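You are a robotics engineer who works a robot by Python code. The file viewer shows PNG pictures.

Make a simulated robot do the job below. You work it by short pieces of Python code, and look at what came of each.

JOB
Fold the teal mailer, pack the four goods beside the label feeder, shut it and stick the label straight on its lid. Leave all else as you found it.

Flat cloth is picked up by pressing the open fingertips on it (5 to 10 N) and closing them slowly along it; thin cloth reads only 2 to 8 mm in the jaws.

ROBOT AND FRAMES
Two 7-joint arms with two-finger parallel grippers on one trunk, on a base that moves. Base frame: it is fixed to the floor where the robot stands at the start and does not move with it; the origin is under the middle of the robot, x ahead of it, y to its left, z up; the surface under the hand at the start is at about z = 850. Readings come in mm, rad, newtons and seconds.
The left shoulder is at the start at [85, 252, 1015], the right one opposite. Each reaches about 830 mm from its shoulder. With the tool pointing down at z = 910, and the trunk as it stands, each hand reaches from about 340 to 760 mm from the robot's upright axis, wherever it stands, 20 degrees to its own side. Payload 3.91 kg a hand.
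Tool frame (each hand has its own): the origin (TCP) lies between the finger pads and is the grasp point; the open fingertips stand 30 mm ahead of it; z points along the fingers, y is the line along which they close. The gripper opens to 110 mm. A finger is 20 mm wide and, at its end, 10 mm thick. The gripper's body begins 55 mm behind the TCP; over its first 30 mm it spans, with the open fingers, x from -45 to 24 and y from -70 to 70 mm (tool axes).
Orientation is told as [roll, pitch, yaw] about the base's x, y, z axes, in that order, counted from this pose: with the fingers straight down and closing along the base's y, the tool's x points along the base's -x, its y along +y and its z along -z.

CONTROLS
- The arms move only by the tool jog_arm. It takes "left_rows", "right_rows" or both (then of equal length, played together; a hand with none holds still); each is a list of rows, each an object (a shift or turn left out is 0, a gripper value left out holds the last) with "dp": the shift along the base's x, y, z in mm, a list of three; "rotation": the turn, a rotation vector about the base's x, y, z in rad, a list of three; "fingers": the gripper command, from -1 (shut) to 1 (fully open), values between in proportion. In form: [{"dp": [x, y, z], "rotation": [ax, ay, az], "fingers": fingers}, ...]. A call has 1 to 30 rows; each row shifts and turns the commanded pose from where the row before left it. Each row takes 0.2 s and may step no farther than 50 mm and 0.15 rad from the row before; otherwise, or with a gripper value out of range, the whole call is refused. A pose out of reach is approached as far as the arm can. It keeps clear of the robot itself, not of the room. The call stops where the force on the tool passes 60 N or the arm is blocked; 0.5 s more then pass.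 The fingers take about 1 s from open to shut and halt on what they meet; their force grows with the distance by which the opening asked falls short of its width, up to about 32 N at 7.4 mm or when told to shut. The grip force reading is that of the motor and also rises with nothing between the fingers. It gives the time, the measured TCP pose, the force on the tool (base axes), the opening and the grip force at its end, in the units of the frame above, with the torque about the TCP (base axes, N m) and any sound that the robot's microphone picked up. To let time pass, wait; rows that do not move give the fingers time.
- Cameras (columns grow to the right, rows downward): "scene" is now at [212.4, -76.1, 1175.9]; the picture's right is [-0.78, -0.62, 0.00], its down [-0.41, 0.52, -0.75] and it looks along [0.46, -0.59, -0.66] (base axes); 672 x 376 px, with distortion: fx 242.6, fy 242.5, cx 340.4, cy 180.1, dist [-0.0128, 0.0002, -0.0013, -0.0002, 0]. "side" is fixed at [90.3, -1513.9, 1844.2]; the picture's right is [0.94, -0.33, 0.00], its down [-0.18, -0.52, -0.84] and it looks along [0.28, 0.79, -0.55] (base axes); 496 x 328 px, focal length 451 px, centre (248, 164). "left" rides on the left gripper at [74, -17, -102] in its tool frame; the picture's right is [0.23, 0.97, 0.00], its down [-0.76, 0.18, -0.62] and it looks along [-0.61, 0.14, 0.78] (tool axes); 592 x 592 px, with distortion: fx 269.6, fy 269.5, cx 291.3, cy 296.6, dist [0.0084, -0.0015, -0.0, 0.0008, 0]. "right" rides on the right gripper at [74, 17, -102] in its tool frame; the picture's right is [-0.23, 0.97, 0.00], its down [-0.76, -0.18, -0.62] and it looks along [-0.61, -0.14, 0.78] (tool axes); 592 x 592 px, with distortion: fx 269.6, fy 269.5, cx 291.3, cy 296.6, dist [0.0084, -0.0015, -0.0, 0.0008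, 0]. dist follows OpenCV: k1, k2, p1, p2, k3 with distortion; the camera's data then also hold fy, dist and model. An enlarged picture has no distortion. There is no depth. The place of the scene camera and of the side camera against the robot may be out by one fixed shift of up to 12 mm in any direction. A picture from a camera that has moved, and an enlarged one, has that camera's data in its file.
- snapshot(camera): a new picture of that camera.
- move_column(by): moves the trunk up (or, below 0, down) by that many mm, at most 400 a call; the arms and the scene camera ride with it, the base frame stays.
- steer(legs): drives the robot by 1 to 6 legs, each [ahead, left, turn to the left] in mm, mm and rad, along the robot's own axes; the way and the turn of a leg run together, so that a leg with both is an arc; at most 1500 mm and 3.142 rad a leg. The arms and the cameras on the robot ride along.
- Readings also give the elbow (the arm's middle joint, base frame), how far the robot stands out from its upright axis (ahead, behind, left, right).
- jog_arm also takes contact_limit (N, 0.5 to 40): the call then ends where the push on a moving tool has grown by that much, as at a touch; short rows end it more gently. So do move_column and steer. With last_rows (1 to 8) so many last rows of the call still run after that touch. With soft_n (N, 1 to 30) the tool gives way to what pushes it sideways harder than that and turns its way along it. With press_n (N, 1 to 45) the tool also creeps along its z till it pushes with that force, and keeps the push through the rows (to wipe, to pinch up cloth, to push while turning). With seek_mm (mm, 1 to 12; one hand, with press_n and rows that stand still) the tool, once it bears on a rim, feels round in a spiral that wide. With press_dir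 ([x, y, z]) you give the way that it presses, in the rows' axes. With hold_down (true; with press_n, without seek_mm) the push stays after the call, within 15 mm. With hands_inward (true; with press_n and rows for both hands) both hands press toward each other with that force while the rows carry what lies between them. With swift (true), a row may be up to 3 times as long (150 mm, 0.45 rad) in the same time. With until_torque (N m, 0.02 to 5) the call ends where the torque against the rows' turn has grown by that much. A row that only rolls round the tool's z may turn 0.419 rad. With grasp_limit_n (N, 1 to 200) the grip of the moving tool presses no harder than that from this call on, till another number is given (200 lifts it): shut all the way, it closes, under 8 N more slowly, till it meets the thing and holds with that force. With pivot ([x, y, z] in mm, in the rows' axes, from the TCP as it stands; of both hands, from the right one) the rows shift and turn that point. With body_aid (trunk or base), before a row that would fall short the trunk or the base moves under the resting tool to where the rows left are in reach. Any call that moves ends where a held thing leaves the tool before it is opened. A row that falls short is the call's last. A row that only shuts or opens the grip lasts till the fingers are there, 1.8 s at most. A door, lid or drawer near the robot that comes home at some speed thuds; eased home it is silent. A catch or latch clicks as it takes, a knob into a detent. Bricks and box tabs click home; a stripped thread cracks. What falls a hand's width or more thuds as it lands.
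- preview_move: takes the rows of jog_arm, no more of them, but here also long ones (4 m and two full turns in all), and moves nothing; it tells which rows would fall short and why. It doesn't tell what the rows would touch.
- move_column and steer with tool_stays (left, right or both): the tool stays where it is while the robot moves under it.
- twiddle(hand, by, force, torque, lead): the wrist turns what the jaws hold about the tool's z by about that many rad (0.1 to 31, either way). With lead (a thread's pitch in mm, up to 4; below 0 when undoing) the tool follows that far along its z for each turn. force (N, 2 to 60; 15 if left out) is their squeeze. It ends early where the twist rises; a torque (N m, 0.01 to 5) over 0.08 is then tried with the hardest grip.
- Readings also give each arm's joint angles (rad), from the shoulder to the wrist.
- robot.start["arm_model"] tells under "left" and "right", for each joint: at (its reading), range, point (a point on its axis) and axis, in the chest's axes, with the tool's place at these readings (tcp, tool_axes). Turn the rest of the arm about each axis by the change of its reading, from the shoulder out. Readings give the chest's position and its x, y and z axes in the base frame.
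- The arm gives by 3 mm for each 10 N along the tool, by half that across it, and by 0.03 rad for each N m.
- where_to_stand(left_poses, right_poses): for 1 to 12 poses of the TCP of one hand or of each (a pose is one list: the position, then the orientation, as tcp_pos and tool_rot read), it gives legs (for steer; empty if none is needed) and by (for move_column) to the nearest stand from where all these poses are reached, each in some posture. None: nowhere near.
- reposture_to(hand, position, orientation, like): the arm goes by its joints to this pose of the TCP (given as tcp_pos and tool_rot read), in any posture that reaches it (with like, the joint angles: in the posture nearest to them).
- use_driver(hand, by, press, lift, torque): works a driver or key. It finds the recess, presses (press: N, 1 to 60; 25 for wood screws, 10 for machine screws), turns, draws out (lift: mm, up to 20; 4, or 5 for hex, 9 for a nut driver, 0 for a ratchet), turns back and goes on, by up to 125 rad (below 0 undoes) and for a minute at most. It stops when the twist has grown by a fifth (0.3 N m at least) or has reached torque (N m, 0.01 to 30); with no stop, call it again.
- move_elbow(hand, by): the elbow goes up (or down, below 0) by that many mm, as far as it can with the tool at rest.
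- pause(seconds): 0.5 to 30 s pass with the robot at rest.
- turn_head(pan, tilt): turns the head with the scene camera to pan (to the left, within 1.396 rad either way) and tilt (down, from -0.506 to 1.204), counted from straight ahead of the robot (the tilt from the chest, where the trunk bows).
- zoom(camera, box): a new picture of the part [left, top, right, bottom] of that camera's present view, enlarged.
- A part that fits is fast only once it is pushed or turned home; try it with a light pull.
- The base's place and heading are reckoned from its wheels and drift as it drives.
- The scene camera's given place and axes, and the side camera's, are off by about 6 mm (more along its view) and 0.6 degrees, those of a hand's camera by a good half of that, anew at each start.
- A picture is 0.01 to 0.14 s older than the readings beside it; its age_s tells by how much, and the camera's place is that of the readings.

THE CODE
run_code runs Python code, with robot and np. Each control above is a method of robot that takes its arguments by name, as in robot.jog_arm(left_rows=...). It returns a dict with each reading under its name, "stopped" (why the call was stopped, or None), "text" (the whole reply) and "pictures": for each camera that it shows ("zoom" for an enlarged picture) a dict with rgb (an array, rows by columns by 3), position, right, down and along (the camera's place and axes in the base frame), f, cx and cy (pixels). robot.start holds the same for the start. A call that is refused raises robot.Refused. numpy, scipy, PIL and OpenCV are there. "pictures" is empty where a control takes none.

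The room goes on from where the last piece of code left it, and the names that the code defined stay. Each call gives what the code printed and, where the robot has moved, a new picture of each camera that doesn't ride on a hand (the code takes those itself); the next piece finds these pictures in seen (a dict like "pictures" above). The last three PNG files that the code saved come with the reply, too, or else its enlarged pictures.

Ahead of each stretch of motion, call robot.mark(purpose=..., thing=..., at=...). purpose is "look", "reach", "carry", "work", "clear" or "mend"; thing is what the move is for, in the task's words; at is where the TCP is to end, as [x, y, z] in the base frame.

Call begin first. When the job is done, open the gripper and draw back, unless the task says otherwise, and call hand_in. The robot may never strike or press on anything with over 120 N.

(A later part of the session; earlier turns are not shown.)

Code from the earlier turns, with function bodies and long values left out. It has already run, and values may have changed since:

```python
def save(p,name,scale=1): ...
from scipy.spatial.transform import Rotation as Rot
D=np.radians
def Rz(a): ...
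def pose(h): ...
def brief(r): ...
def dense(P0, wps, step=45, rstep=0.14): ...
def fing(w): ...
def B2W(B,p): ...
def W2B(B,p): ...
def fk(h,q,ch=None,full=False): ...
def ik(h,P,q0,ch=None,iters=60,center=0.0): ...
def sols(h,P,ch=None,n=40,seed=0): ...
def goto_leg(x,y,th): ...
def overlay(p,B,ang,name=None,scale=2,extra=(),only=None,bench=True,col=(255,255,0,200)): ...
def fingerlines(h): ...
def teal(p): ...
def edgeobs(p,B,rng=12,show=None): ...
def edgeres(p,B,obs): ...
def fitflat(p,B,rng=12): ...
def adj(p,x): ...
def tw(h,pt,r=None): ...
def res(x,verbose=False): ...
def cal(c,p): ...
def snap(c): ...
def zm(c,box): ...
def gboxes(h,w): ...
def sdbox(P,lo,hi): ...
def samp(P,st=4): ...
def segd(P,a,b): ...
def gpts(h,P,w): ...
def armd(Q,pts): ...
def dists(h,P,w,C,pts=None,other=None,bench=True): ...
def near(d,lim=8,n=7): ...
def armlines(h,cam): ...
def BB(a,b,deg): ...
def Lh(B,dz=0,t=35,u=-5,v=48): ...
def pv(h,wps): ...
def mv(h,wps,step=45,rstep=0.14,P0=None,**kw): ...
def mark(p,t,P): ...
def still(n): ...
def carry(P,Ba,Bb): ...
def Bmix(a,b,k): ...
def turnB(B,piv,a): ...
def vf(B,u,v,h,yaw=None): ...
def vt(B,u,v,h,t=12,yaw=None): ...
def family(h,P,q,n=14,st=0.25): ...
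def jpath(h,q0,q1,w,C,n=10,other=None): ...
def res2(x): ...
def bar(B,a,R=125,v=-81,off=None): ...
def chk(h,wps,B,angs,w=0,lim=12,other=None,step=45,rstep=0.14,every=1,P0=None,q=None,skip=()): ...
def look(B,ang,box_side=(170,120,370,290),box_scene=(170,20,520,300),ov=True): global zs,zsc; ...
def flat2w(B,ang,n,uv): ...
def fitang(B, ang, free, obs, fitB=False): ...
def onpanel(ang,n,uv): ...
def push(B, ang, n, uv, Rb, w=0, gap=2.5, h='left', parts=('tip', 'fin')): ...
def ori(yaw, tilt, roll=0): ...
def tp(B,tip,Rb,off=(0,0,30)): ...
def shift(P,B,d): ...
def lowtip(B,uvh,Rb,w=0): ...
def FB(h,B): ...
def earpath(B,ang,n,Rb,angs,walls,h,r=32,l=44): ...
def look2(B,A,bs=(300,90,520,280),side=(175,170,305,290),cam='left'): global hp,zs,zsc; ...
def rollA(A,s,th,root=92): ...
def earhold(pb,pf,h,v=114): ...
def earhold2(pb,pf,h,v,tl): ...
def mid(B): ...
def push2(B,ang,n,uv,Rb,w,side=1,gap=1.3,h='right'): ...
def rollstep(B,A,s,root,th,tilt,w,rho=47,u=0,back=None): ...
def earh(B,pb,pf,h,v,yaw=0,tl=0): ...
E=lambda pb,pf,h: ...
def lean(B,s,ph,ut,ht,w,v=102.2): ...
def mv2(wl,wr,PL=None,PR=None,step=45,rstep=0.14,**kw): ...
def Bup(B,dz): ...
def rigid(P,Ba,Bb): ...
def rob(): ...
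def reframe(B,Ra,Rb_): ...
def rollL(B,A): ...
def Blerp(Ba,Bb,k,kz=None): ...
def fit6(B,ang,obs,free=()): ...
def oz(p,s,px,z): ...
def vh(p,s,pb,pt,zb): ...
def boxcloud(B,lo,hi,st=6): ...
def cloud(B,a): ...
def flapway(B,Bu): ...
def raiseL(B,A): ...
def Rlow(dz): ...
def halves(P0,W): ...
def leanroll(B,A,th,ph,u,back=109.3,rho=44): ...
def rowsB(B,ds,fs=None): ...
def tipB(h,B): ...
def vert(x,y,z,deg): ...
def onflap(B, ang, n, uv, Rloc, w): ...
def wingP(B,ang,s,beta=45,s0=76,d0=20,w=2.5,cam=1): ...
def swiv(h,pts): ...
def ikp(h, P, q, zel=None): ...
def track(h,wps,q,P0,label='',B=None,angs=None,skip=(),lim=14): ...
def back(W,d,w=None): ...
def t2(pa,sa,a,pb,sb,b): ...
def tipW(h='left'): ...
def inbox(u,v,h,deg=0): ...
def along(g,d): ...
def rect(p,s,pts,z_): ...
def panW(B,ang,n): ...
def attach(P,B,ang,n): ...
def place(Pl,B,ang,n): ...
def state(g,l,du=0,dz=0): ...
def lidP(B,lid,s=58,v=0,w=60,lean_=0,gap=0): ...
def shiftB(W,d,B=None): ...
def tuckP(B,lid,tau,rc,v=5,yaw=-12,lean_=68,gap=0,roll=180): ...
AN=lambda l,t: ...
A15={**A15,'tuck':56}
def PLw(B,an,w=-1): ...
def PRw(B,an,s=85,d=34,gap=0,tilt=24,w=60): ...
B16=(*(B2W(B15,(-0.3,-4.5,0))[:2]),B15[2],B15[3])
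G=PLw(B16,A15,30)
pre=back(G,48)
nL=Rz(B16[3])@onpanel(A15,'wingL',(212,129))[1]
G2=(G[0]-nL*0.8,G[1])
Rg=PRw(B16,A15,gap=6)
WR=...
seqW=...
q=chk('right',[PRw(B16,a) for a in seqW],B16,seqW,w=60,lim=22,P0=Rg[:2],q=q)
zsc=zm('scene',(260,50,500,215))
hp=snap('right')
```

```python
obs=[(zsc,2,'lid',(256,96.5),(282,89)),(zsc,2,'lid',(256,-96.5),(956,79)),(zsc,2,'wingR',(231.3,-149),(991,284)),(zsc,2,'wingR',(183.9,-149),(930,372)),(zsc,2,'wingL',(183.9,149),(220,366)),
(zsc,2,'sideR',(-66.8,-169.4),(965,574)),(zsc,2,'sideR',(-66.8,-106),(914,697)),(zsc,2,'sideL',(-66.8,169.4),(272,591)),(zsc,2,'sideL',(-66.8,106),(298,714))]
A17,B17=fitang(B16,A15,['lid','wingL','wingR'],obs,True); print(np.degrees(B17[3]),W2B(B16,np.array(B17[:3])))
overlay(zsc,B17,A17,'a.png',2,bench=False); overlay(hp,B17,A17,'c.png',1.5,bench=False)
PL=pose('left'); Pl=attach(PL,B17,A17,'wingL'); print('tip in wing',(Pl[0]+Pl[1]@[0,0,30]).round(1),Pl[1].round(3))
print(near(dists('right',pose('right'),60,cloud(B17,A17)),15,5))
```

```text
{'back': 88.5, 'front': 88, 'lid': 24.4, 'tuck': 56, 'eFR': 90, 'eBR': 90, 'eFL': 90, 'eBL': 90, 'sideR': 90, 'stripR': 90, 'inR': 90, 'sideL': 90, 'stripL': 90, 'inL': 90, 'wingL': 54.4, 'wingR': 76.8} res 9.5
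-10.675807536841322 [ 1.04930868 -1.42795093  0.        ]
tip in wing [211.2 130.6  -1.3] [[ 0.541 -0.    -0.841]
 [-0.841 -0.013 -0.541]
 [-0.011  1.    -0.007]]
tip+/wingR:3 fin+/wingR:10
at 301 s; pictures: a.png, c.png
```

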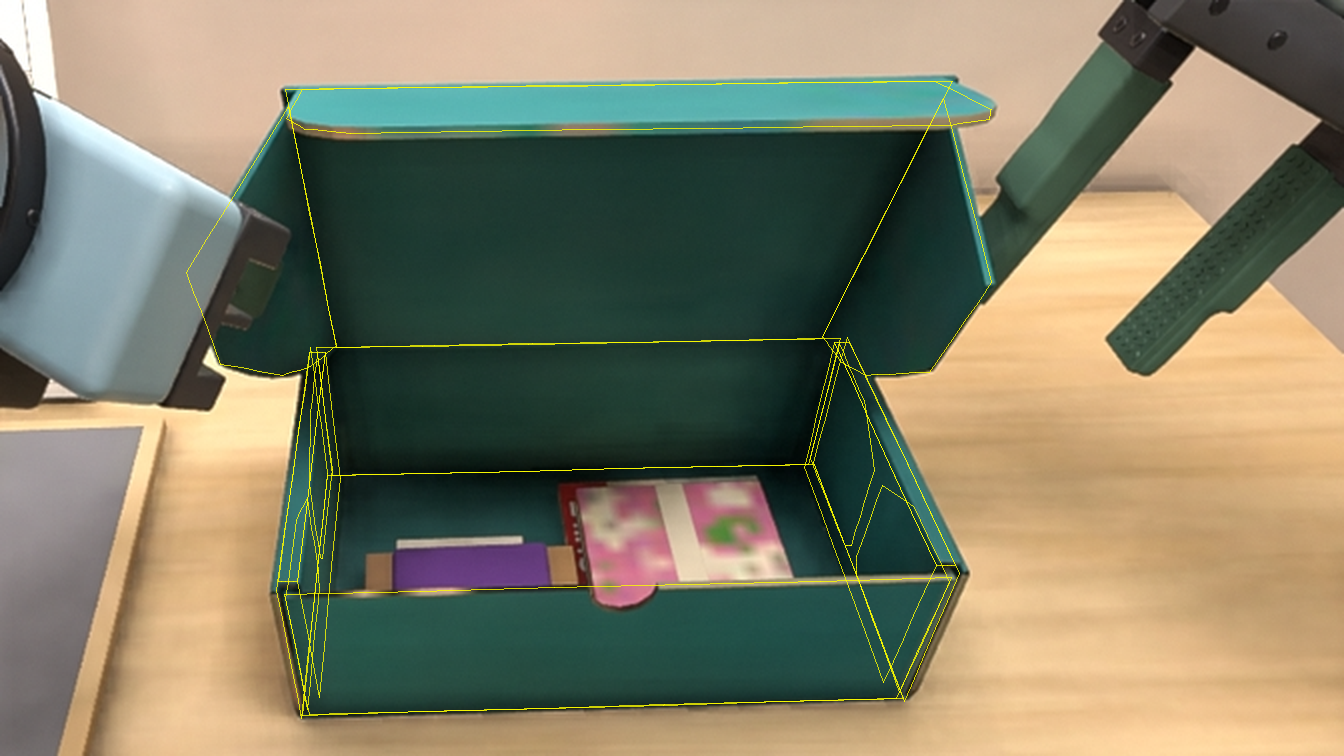

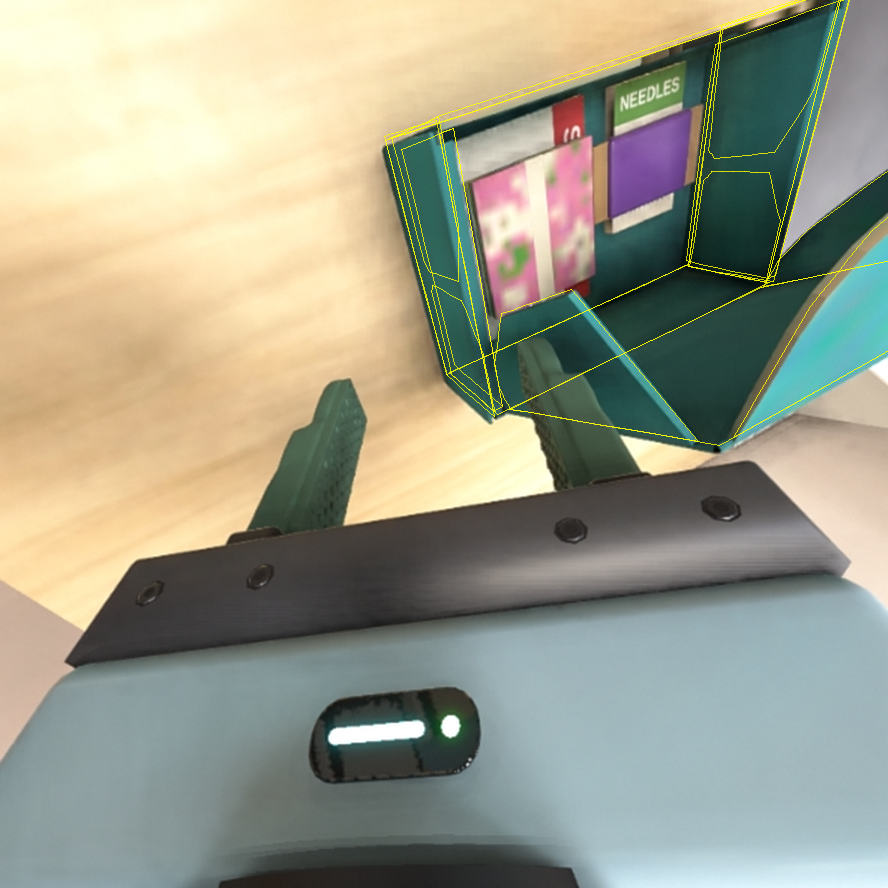

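```python
def AW(l,a,b): return {**A17,'lid':l,'wingL':a,'wingR':b}
seq=[AW(*x) for x in((24.4,54.4,77.5),(24.3,57,80),(24.2,62,81.5),(24,68,83),(24,74,85),(24,80,87.5),(24,86,90.5),(25,92,94))]
wl=[(*place(Pl,B17,a,'wingL'),-1) for a in seq]; wr=[PRw(B17,a) for a in seq]
PR=pose('right'); print(len(dense(PL,wl)),len(dense(PR,wr)))
mark('mend','mailer lid wings',wl[-1])
r=mv2(wl,wr,PL=PL,PR=PR); tipB('left',B17); tipB('right',B17)
PLc,PRc=wl[-1],wr[-1]
zsc=zm('scene',(260,50,500,215)); overlay(zsc,B17,seq[-1],'a.png',2,bench=False)
hp=snap('right'); overlay(hp,B17,seq[-1],'c.png',1.5,bench=False)
hl=snap('left'); overlay(hl,B17,seq[-1],'b.png',1.5,bench=False)
```

```text
8 8
t 303.0 stopped: None
  left [527.1, -104.5, 994.4] [0.043, 0.987, 3.037] F [-0.7, 2.0, -0.1] T [-0.11, 0.08, 0.07] w 2.0 g 31.8 el [438.4, 222.0, 1125.7] q [2.55, 0.35, -1.64, 2.09, -2.22, 1.63, 1.78]
  right [505.0, -342.5, 988.2] [0.418, 0.001, -0.186] F [0.1, -3.1, 0.4] T [-0.08, 0.03, -0.06] w 59.8 g 0.1 el [247.1, -567.0, 1037.7] q [2.23, 0.78, -1.19, 1.59, 1.9, -1.66, 0.9]
  > left joints allow a turn about the tool's z of: [4.887, -1.571]
  > right joints allow a turn about the tool's z of: [2.094, -3.84]
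left tip [  3.7  95.1 125.9] palm edge [-54.3  94.  192.3] F [-1.1  1.8 -0.1] T [-0.12  0.06  0.07] w 2.0
right tip [   1.  -131.4  108.8] palm edge [ -22.4 -166.   186.5] F [ 0.7 -3.   0.4] T [-0.08  0.01 -0.06] w 59.8
at 303 s; pictures: scene, side, a.png, c.png, b.png
```

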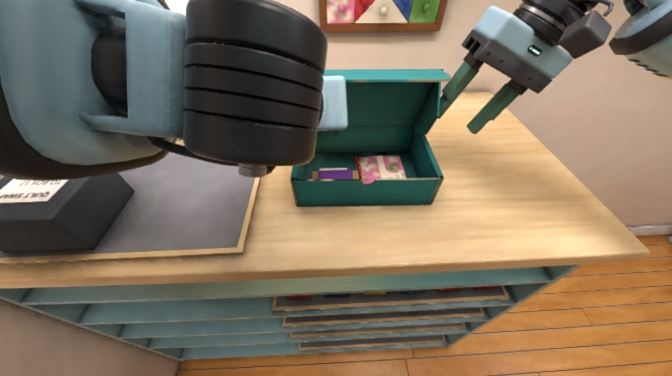

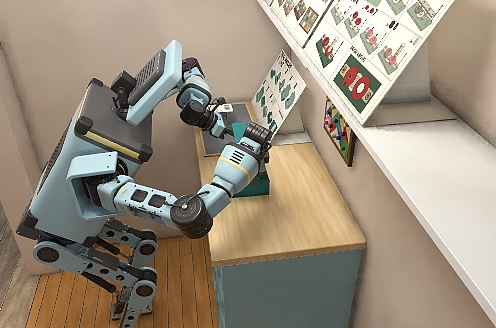

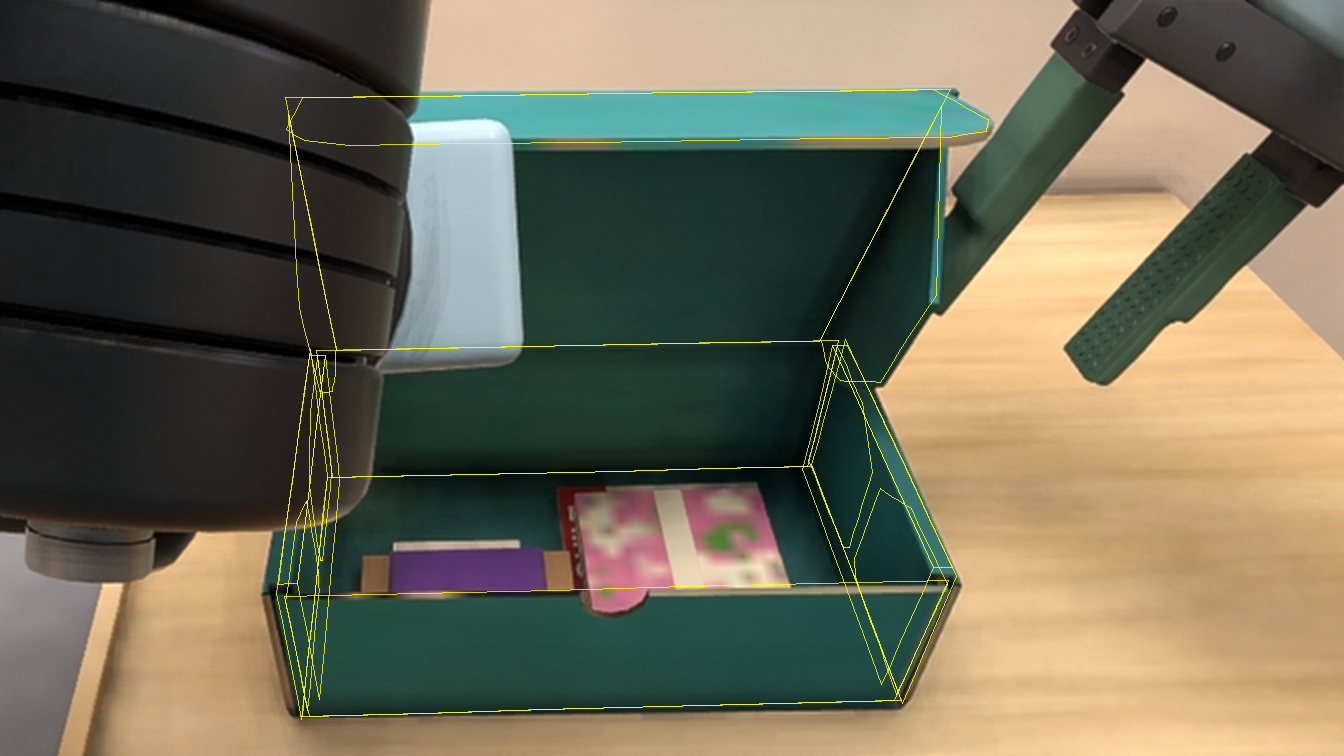

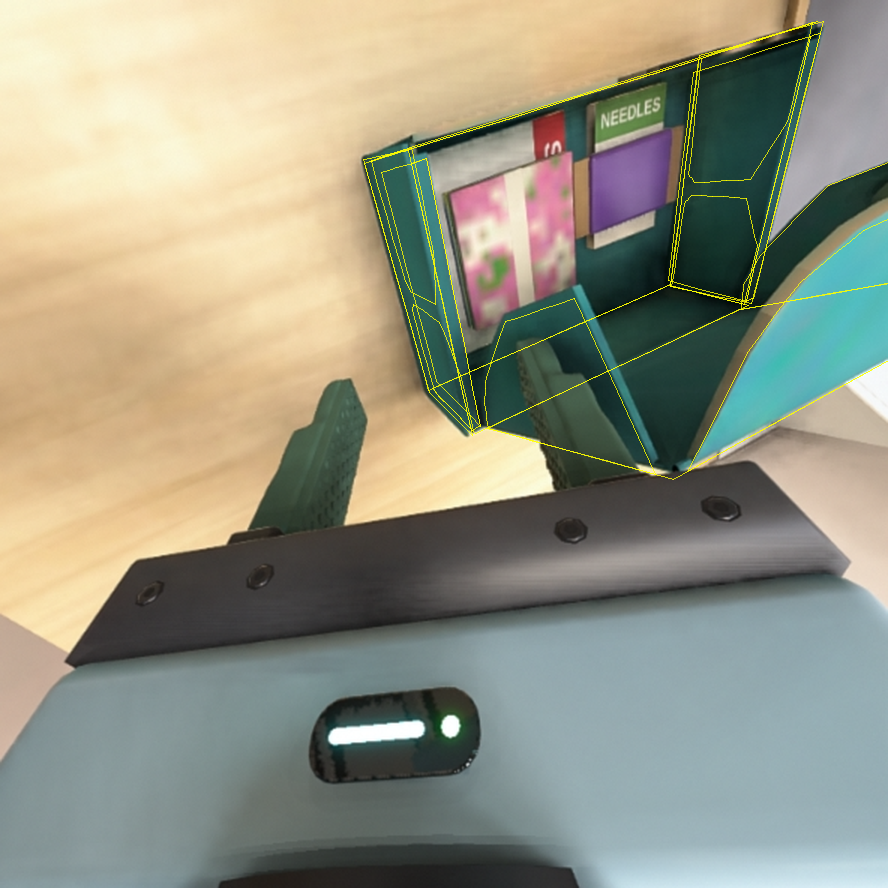

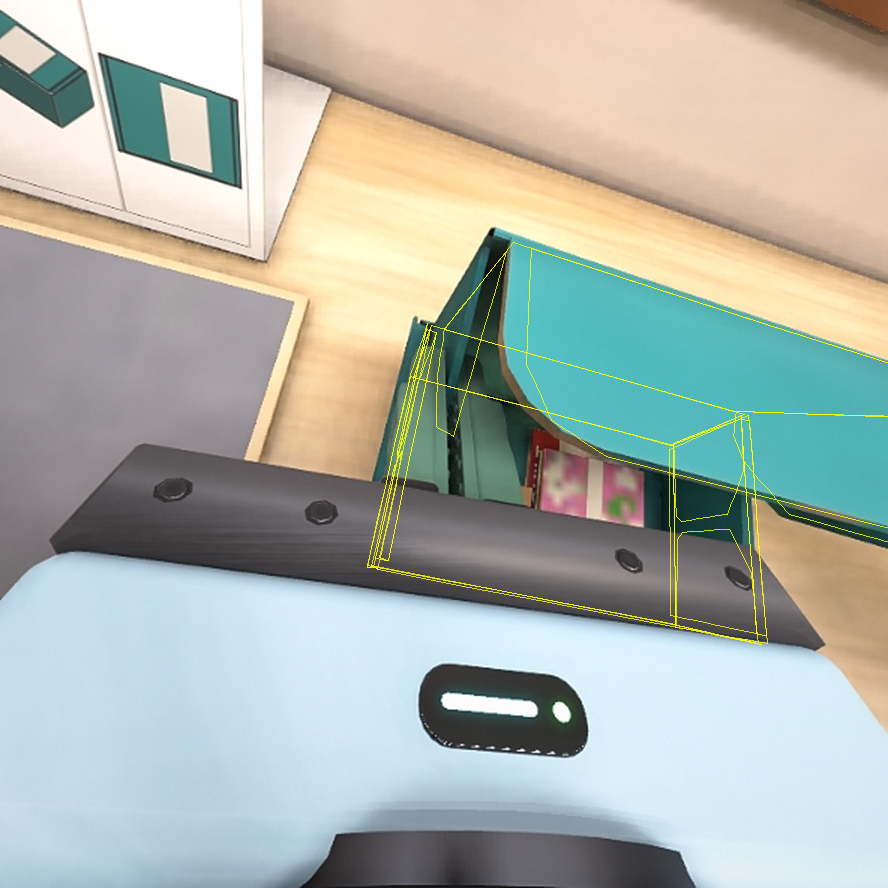

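```python
seq=[AW(*x) for x in((30,92,94),(35,92,94),(40,92,94),(45,92,93.5),(50,91.5,93),(55,91,92))]
wl=[(*place(Pl,B17,a,'wingL'),-1) for a in seq]; wr=[PRw(B17,a) for a in seq]
mark('work','mailer lid',wl[-1])
r=mv2(wl,wr,PL=PLc[:2],PR=PRc[:2],contact_limit=9); tipB('left',B17); tipB('right',B17)
PLc,PRc=wl[-1],wr[-1]
zsc=zm('scene',(260,70,500,215)); overlay(zsc,B17,seq[-1],'a.png',2,bench=False)
hp=snap('right'); overlay(hp,B17,seq[-1],'c.png',1.5,bench=False)
hl=snap('left'); overlay(hl,B17,seq[-1],'b.png',1.5,bench=False)
```

```text
t 305.9 stopped: None
  left [500.0, -96.3, 940.1] [0.449, 1.5, -2.864] F [0.2, 3.0, -0.3] T [-0.05, 0.13, 0.02] w 2.0 g 31.8 el [430.9, 150.2, 1136.8] q [2.61, 0.12, -2.14, 2.28, -2.78, 1.88, 2.32]
  right [483.8, -337.9, 946.8] [0.423, 0.0, -0.186] F [-1.1, -3.1, 1.7] T [0.05, -0.04, -0.04] w 60.0 g 0.1 el [230.1, -577.9, 1014.1] q [2.14, 0.86, -1.2, 1.74, 1.87, -1.57, 0.94]
  > left joints allow a turn about the tool's z of: [1.222, -0.698]
  > right joints allow a turn about the tool's z of: [2.094, -3.84]
left tip [-19.6  97.8  86.2] palm edge [-102.9   97.4  115. ] F [-0.4  3.  -0.3] T [-0.07  0.12  0.02] w 2.0
right tip [ -20.7 -130.7   67.4] palm edge [ -44.2 -165.6  145. ] F [-0.5 -3.3  1.7] T [ 0.06 -0.03 -0.04] w 60.0
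at 306 s; pictures: scene, side, a.png, c.png, b.png
```

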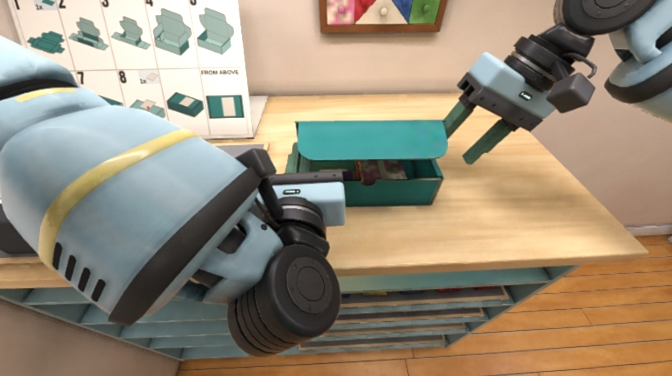

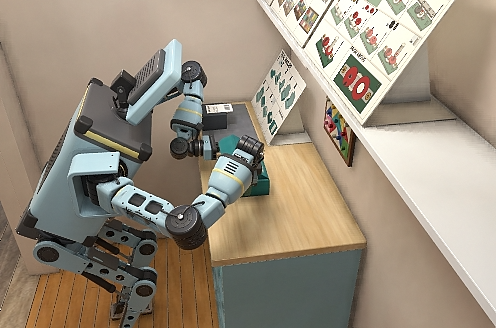

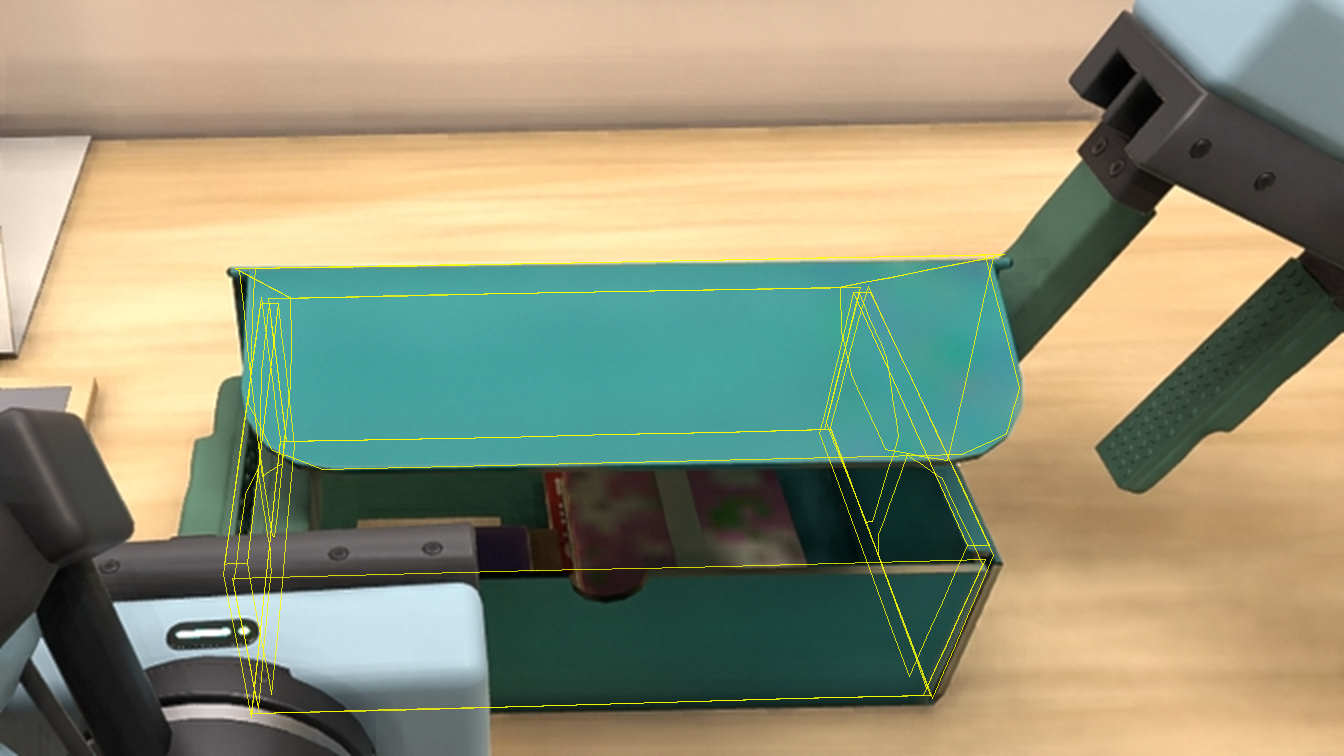

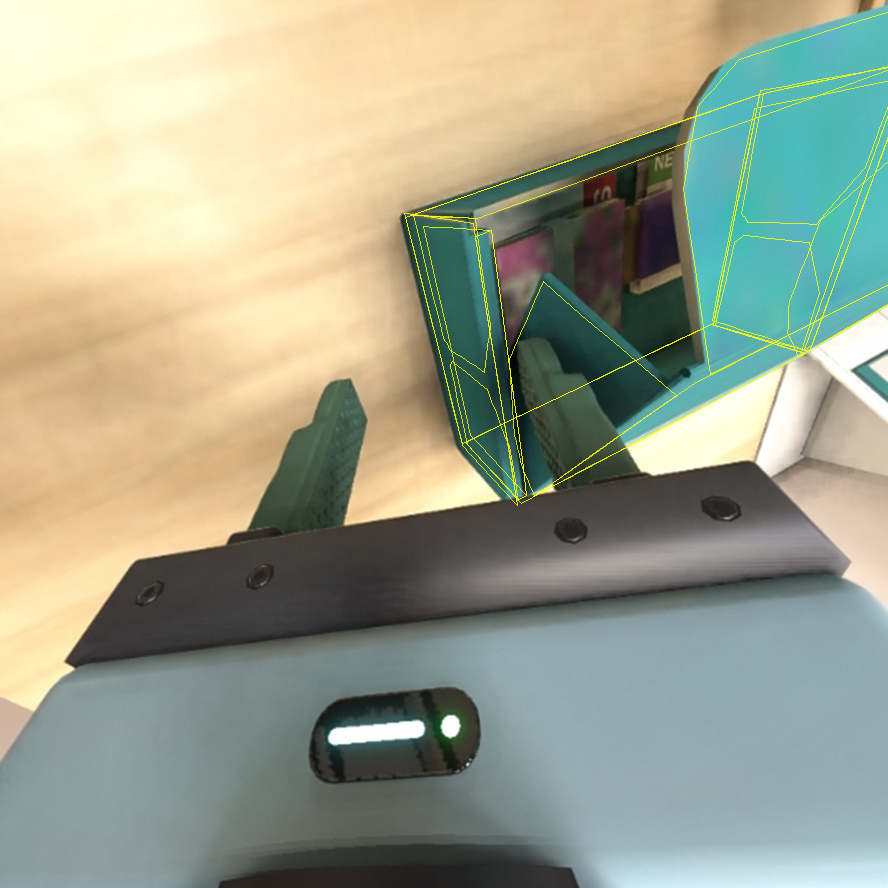

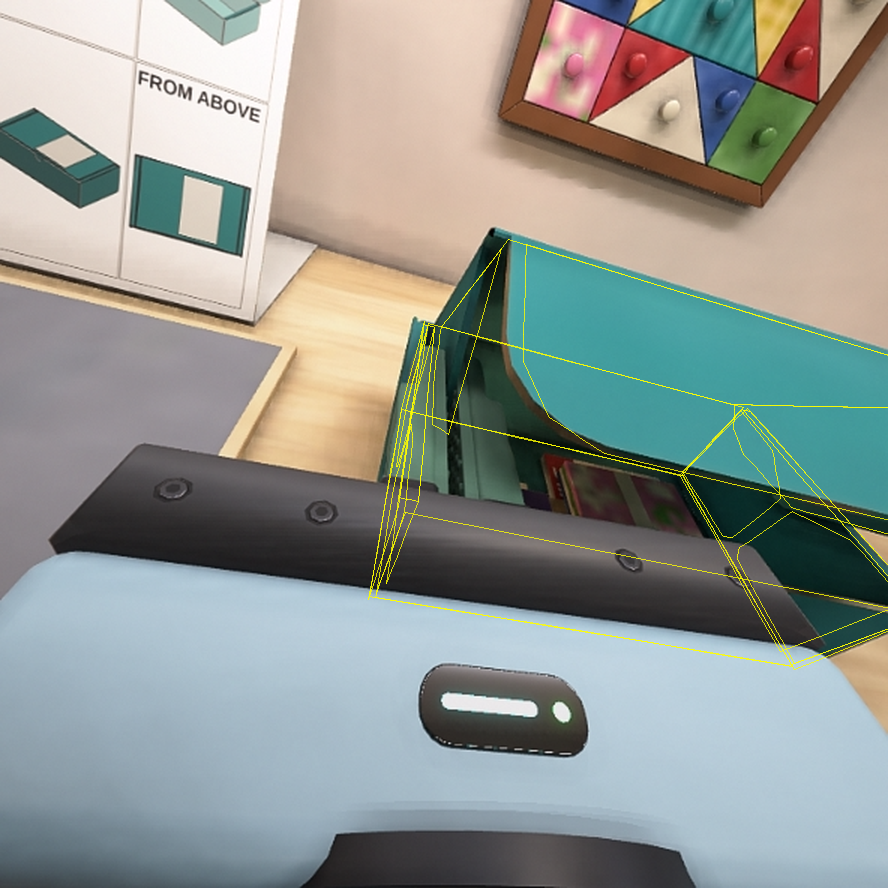

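```python
A18=AW(55,90,90); B18=(*(B2W(B17,(-1,0,0))[:2]),B17[2],B17[3]-D(0.5))
Rx=lambda a:Rot.from_rotvec([D(a),0,0]).as_matrix()
H=lidP(B18,55,s=80,gap=9)
WR=[shiftB(PRc,(0,-7,3),B18),(*tp(B18,(-8,-142,118),Rx(16)@ori(0,0,0)),60),(*tp(B18,(6,-105,140),Rx(8)@ori(0,0,0)),60),(*tp(B18,(12,-40,132),Rx(2)@ori(0,0,0)),60),H]
q=chk('right',WR,B18,A18,w=60,lim=22,other=('left',pose('left'),2),P0=PRc[:2]); print(pv('right',WR))
```

```text
1 [ -20. -138.   69.] q [2.1, 0.9, -1.2, 1.7, 1.9, -1.6, 0.9]  tip+/wingR:6 fin+/wingR:11 fin+/lid:13 tip+/lid:19 tip+/sideR:19 tip+/stripR:19
2 [ -14. -140.   94.] q [2.2, 0.8, -1.2, 1.7, 1.9, -1.7, 1.0]  tip+/wingR:7 tip+/lid:9 fin+/wingR:11 fin+/lid:11 fin+/tuck:20
3 [  -8. -142.  118.] q [2.3, 0.8, -1.2, 1.6, 1.9, -1.8, 1.0]  tip+/wingR:8 tip+/lid:8
4 [  -1. -123.  129.] q [2.3, 0.7, -1.2, 1.6, 1.8, -1.8, 1.0]  tip+/wingR:12 tip+/lid:12
5 [   6. -105.  140.] q [2.4, 0.6, -1.3, 1.5, 1.8, -1.9, 1.0]  
6 [  9. -72. 136.] q [2.4, 0.5, -1.3, 1.4, 1.8, -1.9, 1.1]  tip-/wingR:17 tip-/lid:17 tip+/lid:20
7 [ 12. -40. 132.] q [2.4, 0.4, -1.3, 1.4, 1.8, -1.9, 1.1]  tip-/lid:16 tip+/lid:18
8 [ 18.  -0. 117.] q [2.4, 0.3, -1.4, 1.3, 1.7, -1.9, 1.1]  tip-/lid:8 tip+/lid:8
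every row is in reach
at 306 s; pictures: scene, side
```

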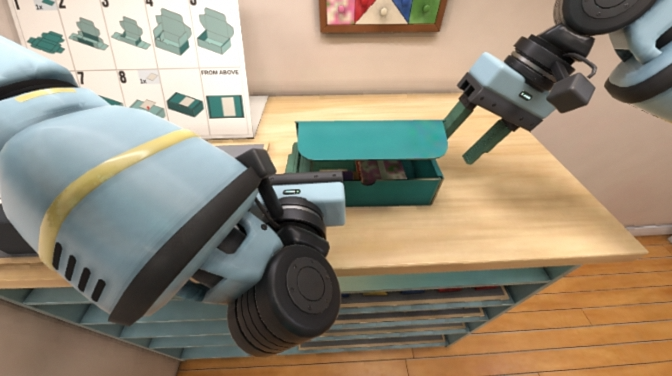

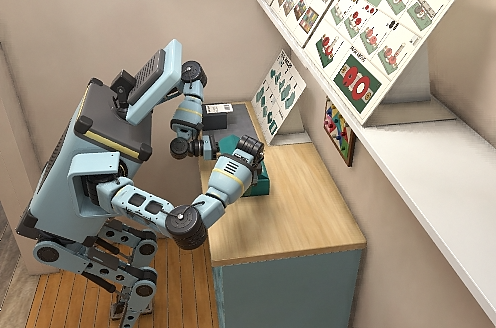

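```python
WR[0]=shiftB(PRc,(0,-9,3),B18); WR[1]=shiftB(WR[1],(0,-4,2),B18)
mark('reach','mailer lid',H)
r=mv('right',WR,P0=PRc[:2]); tipB('left',B18); tipB('right',B18)
zsc=zm('scene',(260,70,500,215)); overlay(zsc,B18,A18,'a.png',2,bench=False)
hp=snap('right'); overlay(hp,B18,A18,'c.png',1.5,bench=False)
zs=zm('side',(215,135,295,205)); overlay(zs,B18,A18,'b.png',2,bench=False)
```

```text
t 308.0 stopped: None
  left [499.7, -98.6, 940.0] [0.357, 1.504, -2.957] F [0.0, 0.0, 1.1] T [0.06, 0.11, 0.03] w 2.0 g 32.5 el [432.2, 152.3, 1137.4] q [2.61, 0.12, -2.14, 2.28, -2.78, 1.88, 2.31]
  right [546.7, -203.0, 999.5] [0.001, 0.001, -0.196] F [0.0, 0.5, -0.5] T [-0.02, -0.03, 0.02] w 60.3 g 0.1 el [336.0, -414.5, 1114.1] q [2.49, 0.25, -1.5, 1.27, 1.82, -1.79, 1.08]
  > right joints allow a turn about the tool's z of: [1.92, -4.014]
left tip [-19.3  95.3  86.1] palm edge [-102.6   94.   114.9] F [0.  0.  1.1] T [0.04 0.12 0.03] w 2.0
right tip [ 17.1   1.4 117.5] palm edge [ -6.3   1.3 202.5] F [-0.1  0.5 -0.5] T [-0.01 -0.03  0.02] w 60.3
at 308 s; pictures: scene, side, a.png, c.png, b.png
```

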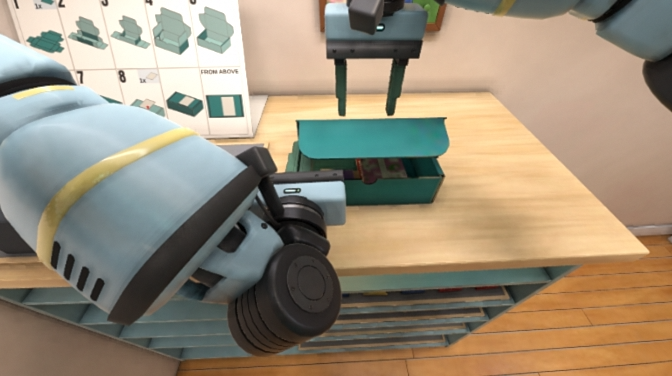

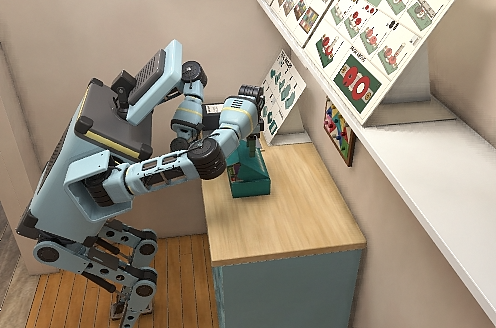

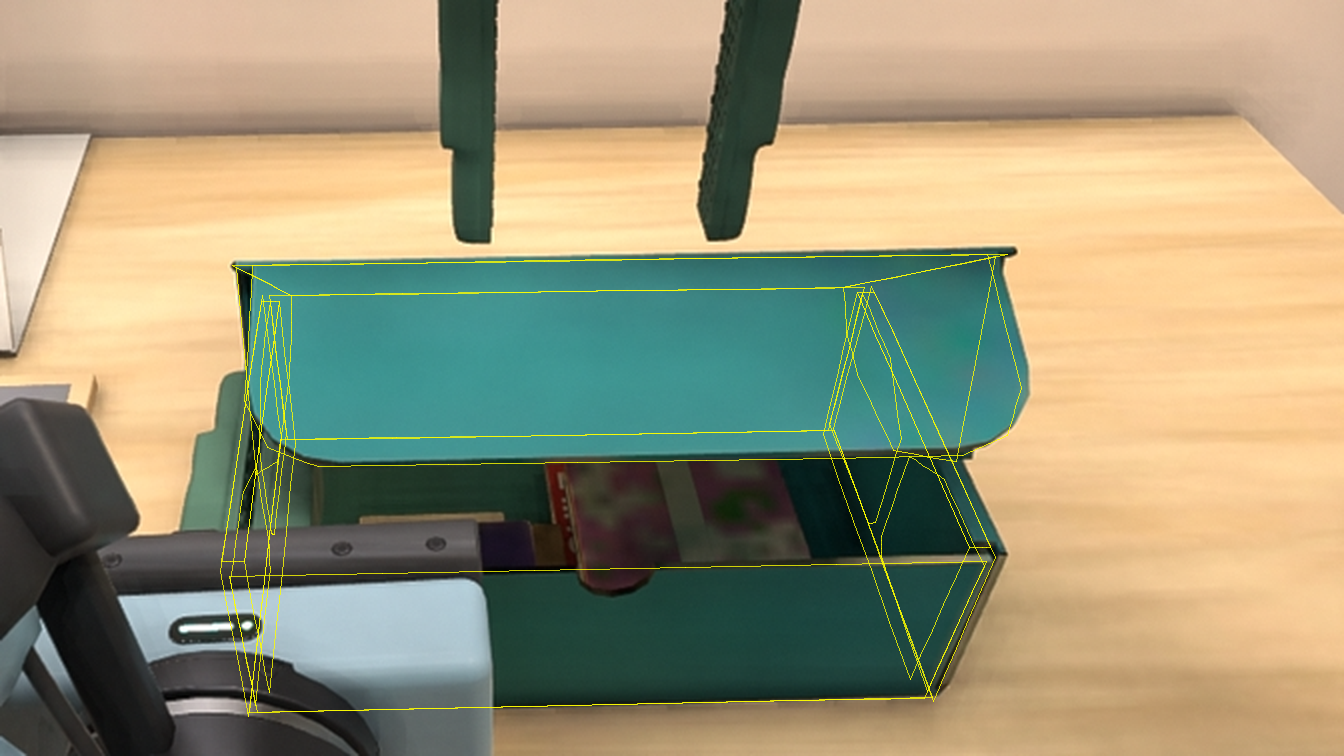

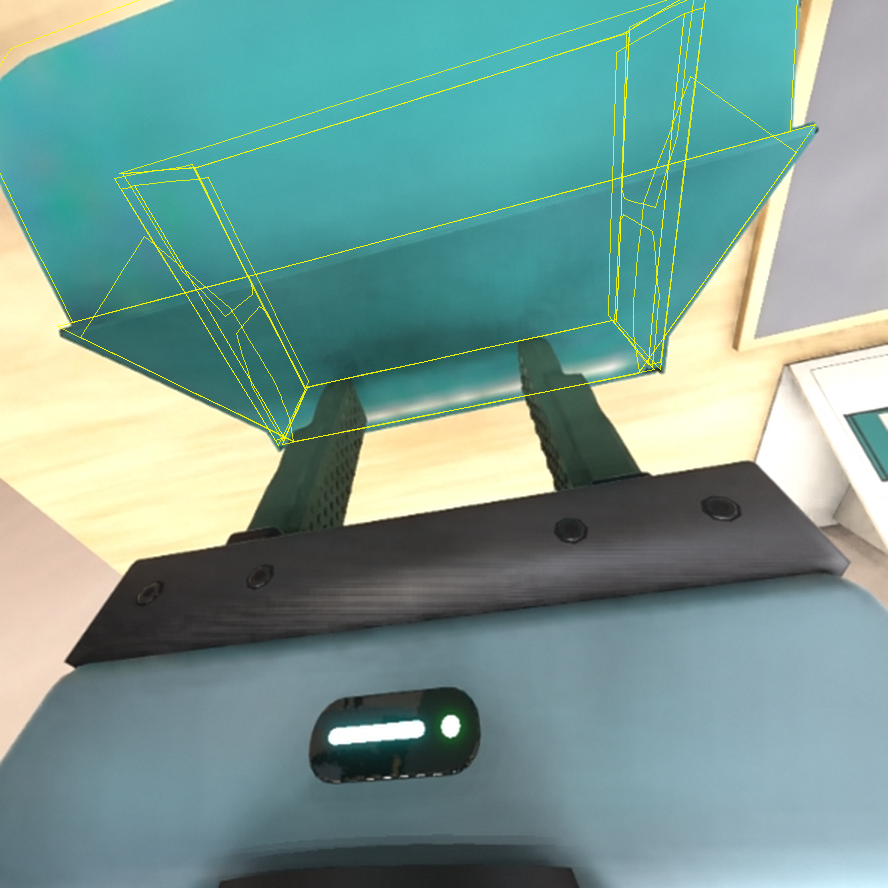

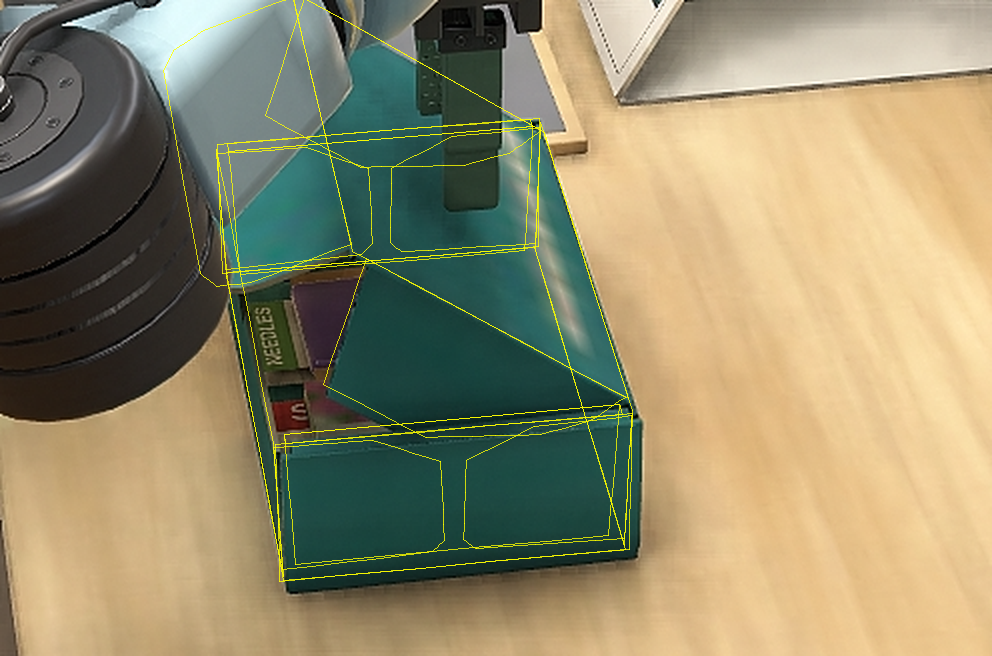

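```python
obs=[(zsc,2,'lid',(256,96.5),(234,266)),(zsc,2,'lid',(256,-96.5),(1012,253)),(zsc,2,'sideR',(-66.8,-169.4),(1003,553)),(zsc,2,'sideR',(-66.8,-106),(941,694)),(zsc,2,'tuck',(313,73.6),(320,460)),(zsc,2,'tuck',(313,-73.6),(957,451))]
A19,B19=fitang(B18,A18,['lid','tuck'],obs,True); print(np.degrees(B19[3]),W2B(B18,np.array(B19[:3])))
R2=lidP(B19,A19['lid'],s=80,gap=-0.7)
r=mv('right',[(*R2,4)],P0=H[:2]); tipB('left',B19); tipB('right',B19)
mark('clear','mailer left lid wing',pose('left'))
r=brief(robot.jog_arm(left_rows=[{'dp':[0,0,0],'fingers':fing(18)},{'dp':[0,0,0]}])); tipB('left',B19); tipB('right',B19)
zsc=zm('scene',(260,70,500,215)); overlay(zsc,B19,A19,'a.png',2,bench=False)
hl=zm('left',(210,130,400,340)); save(hl,'b.png',1.5)
```

```text
{'back': 88.5, 'front': 88, 'lid': 55.3, 'tuck': 55.0, 'eFR': 90, 'eBR': 90, 'eFL': 90, 'eBL': 90, 'sideR': 90, 'stripR': 90, 'inR': 90, 'sideL': 90, 'stripL': 90, 'inL': 90, 'wingL': 90, 'wingR': 90} res 6.9
-11.381762248261639 [ 2.25953144 -1.08125241  0.        ]
t 308.8 stopped: None
  left [500.1, -97.1, 938.6] [0.34, 1.502, -2.976] F [0.7, -1.3, -0.4] T [0.11, 0.09, -0.08] w 2.0 g 32.2 el [432.2, 152.3, 1137.4] q [2.61, 0.12, -2.14, 2.28, -2.78, 1.88, 2.31]
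  right [544.5, -205.8, 993.9] [0.005, -0.002, -0.192] F [1.6, 0.9, 2.4] T [-0.07, -0.01, 0.0] w 60.1 g 0.1 el [337.3, -421.6, 1107.4] q [2.48, 0.27, -1.5, 1.31, 1.81, -1.78, 1.09]
  > right joints allow a turn about the tool's z of: [1.92, -4.014]
left tip [-21.8  97.8  84.7] palm edge [-105.1   96.4  113.6] F [ 0.9 -1.1 -0.4] T [ 0.09  0.11 -0.08] w 2.0
right tip [ 13.3  -0.6 111.9] palm edge [-10.4  -1.1 196.9] F [1.4 1.2 2.4] T [-0.07 -0.02  0.  ] w 60.1
t 309.6 stopped: None
  left [500.4, -98.0, 940.9] [0.344, 1.504, -2.968] F [0.7, 0.3, -0.1] T [0.0, 0.01, -0.01] w 17.9 g 0.1 el [430.9, 154.3, 1138.9] q [2.61, 0.13, -2.14, 2.28, -2.78, 1.88, 2.31]
  right [544.2, -205.8, 993.5] [0.004, -0.002, -0.192] F [0.8, 0.1, 3.3] T [-0.12, 0.04, 0.0] w 60.2 g 0.0 el [337.3, -421.6, 1107.4] q [2.48, 0.27, -1.5, 1.31, 1.81, -1.78, 1.09]
  > left joints allow a turn about the tool's z of: [1.222, -0.698]
left tip [-21.3  97.1  87. ] palm edge [-104.7   95.3  115.8] F [ 0.6  0.4 -0.1] T [-0.    0.01 -0.01] w 17.9
right tip [ 13.   -0.6 111.5] palm edge [-10.6  -1.1 196.5] F [0.8 0.3 3.3] T [-0.13  0.02  0.  ] w 60.2
at 310 s; pictures: scene, side, a.png, b.png
```

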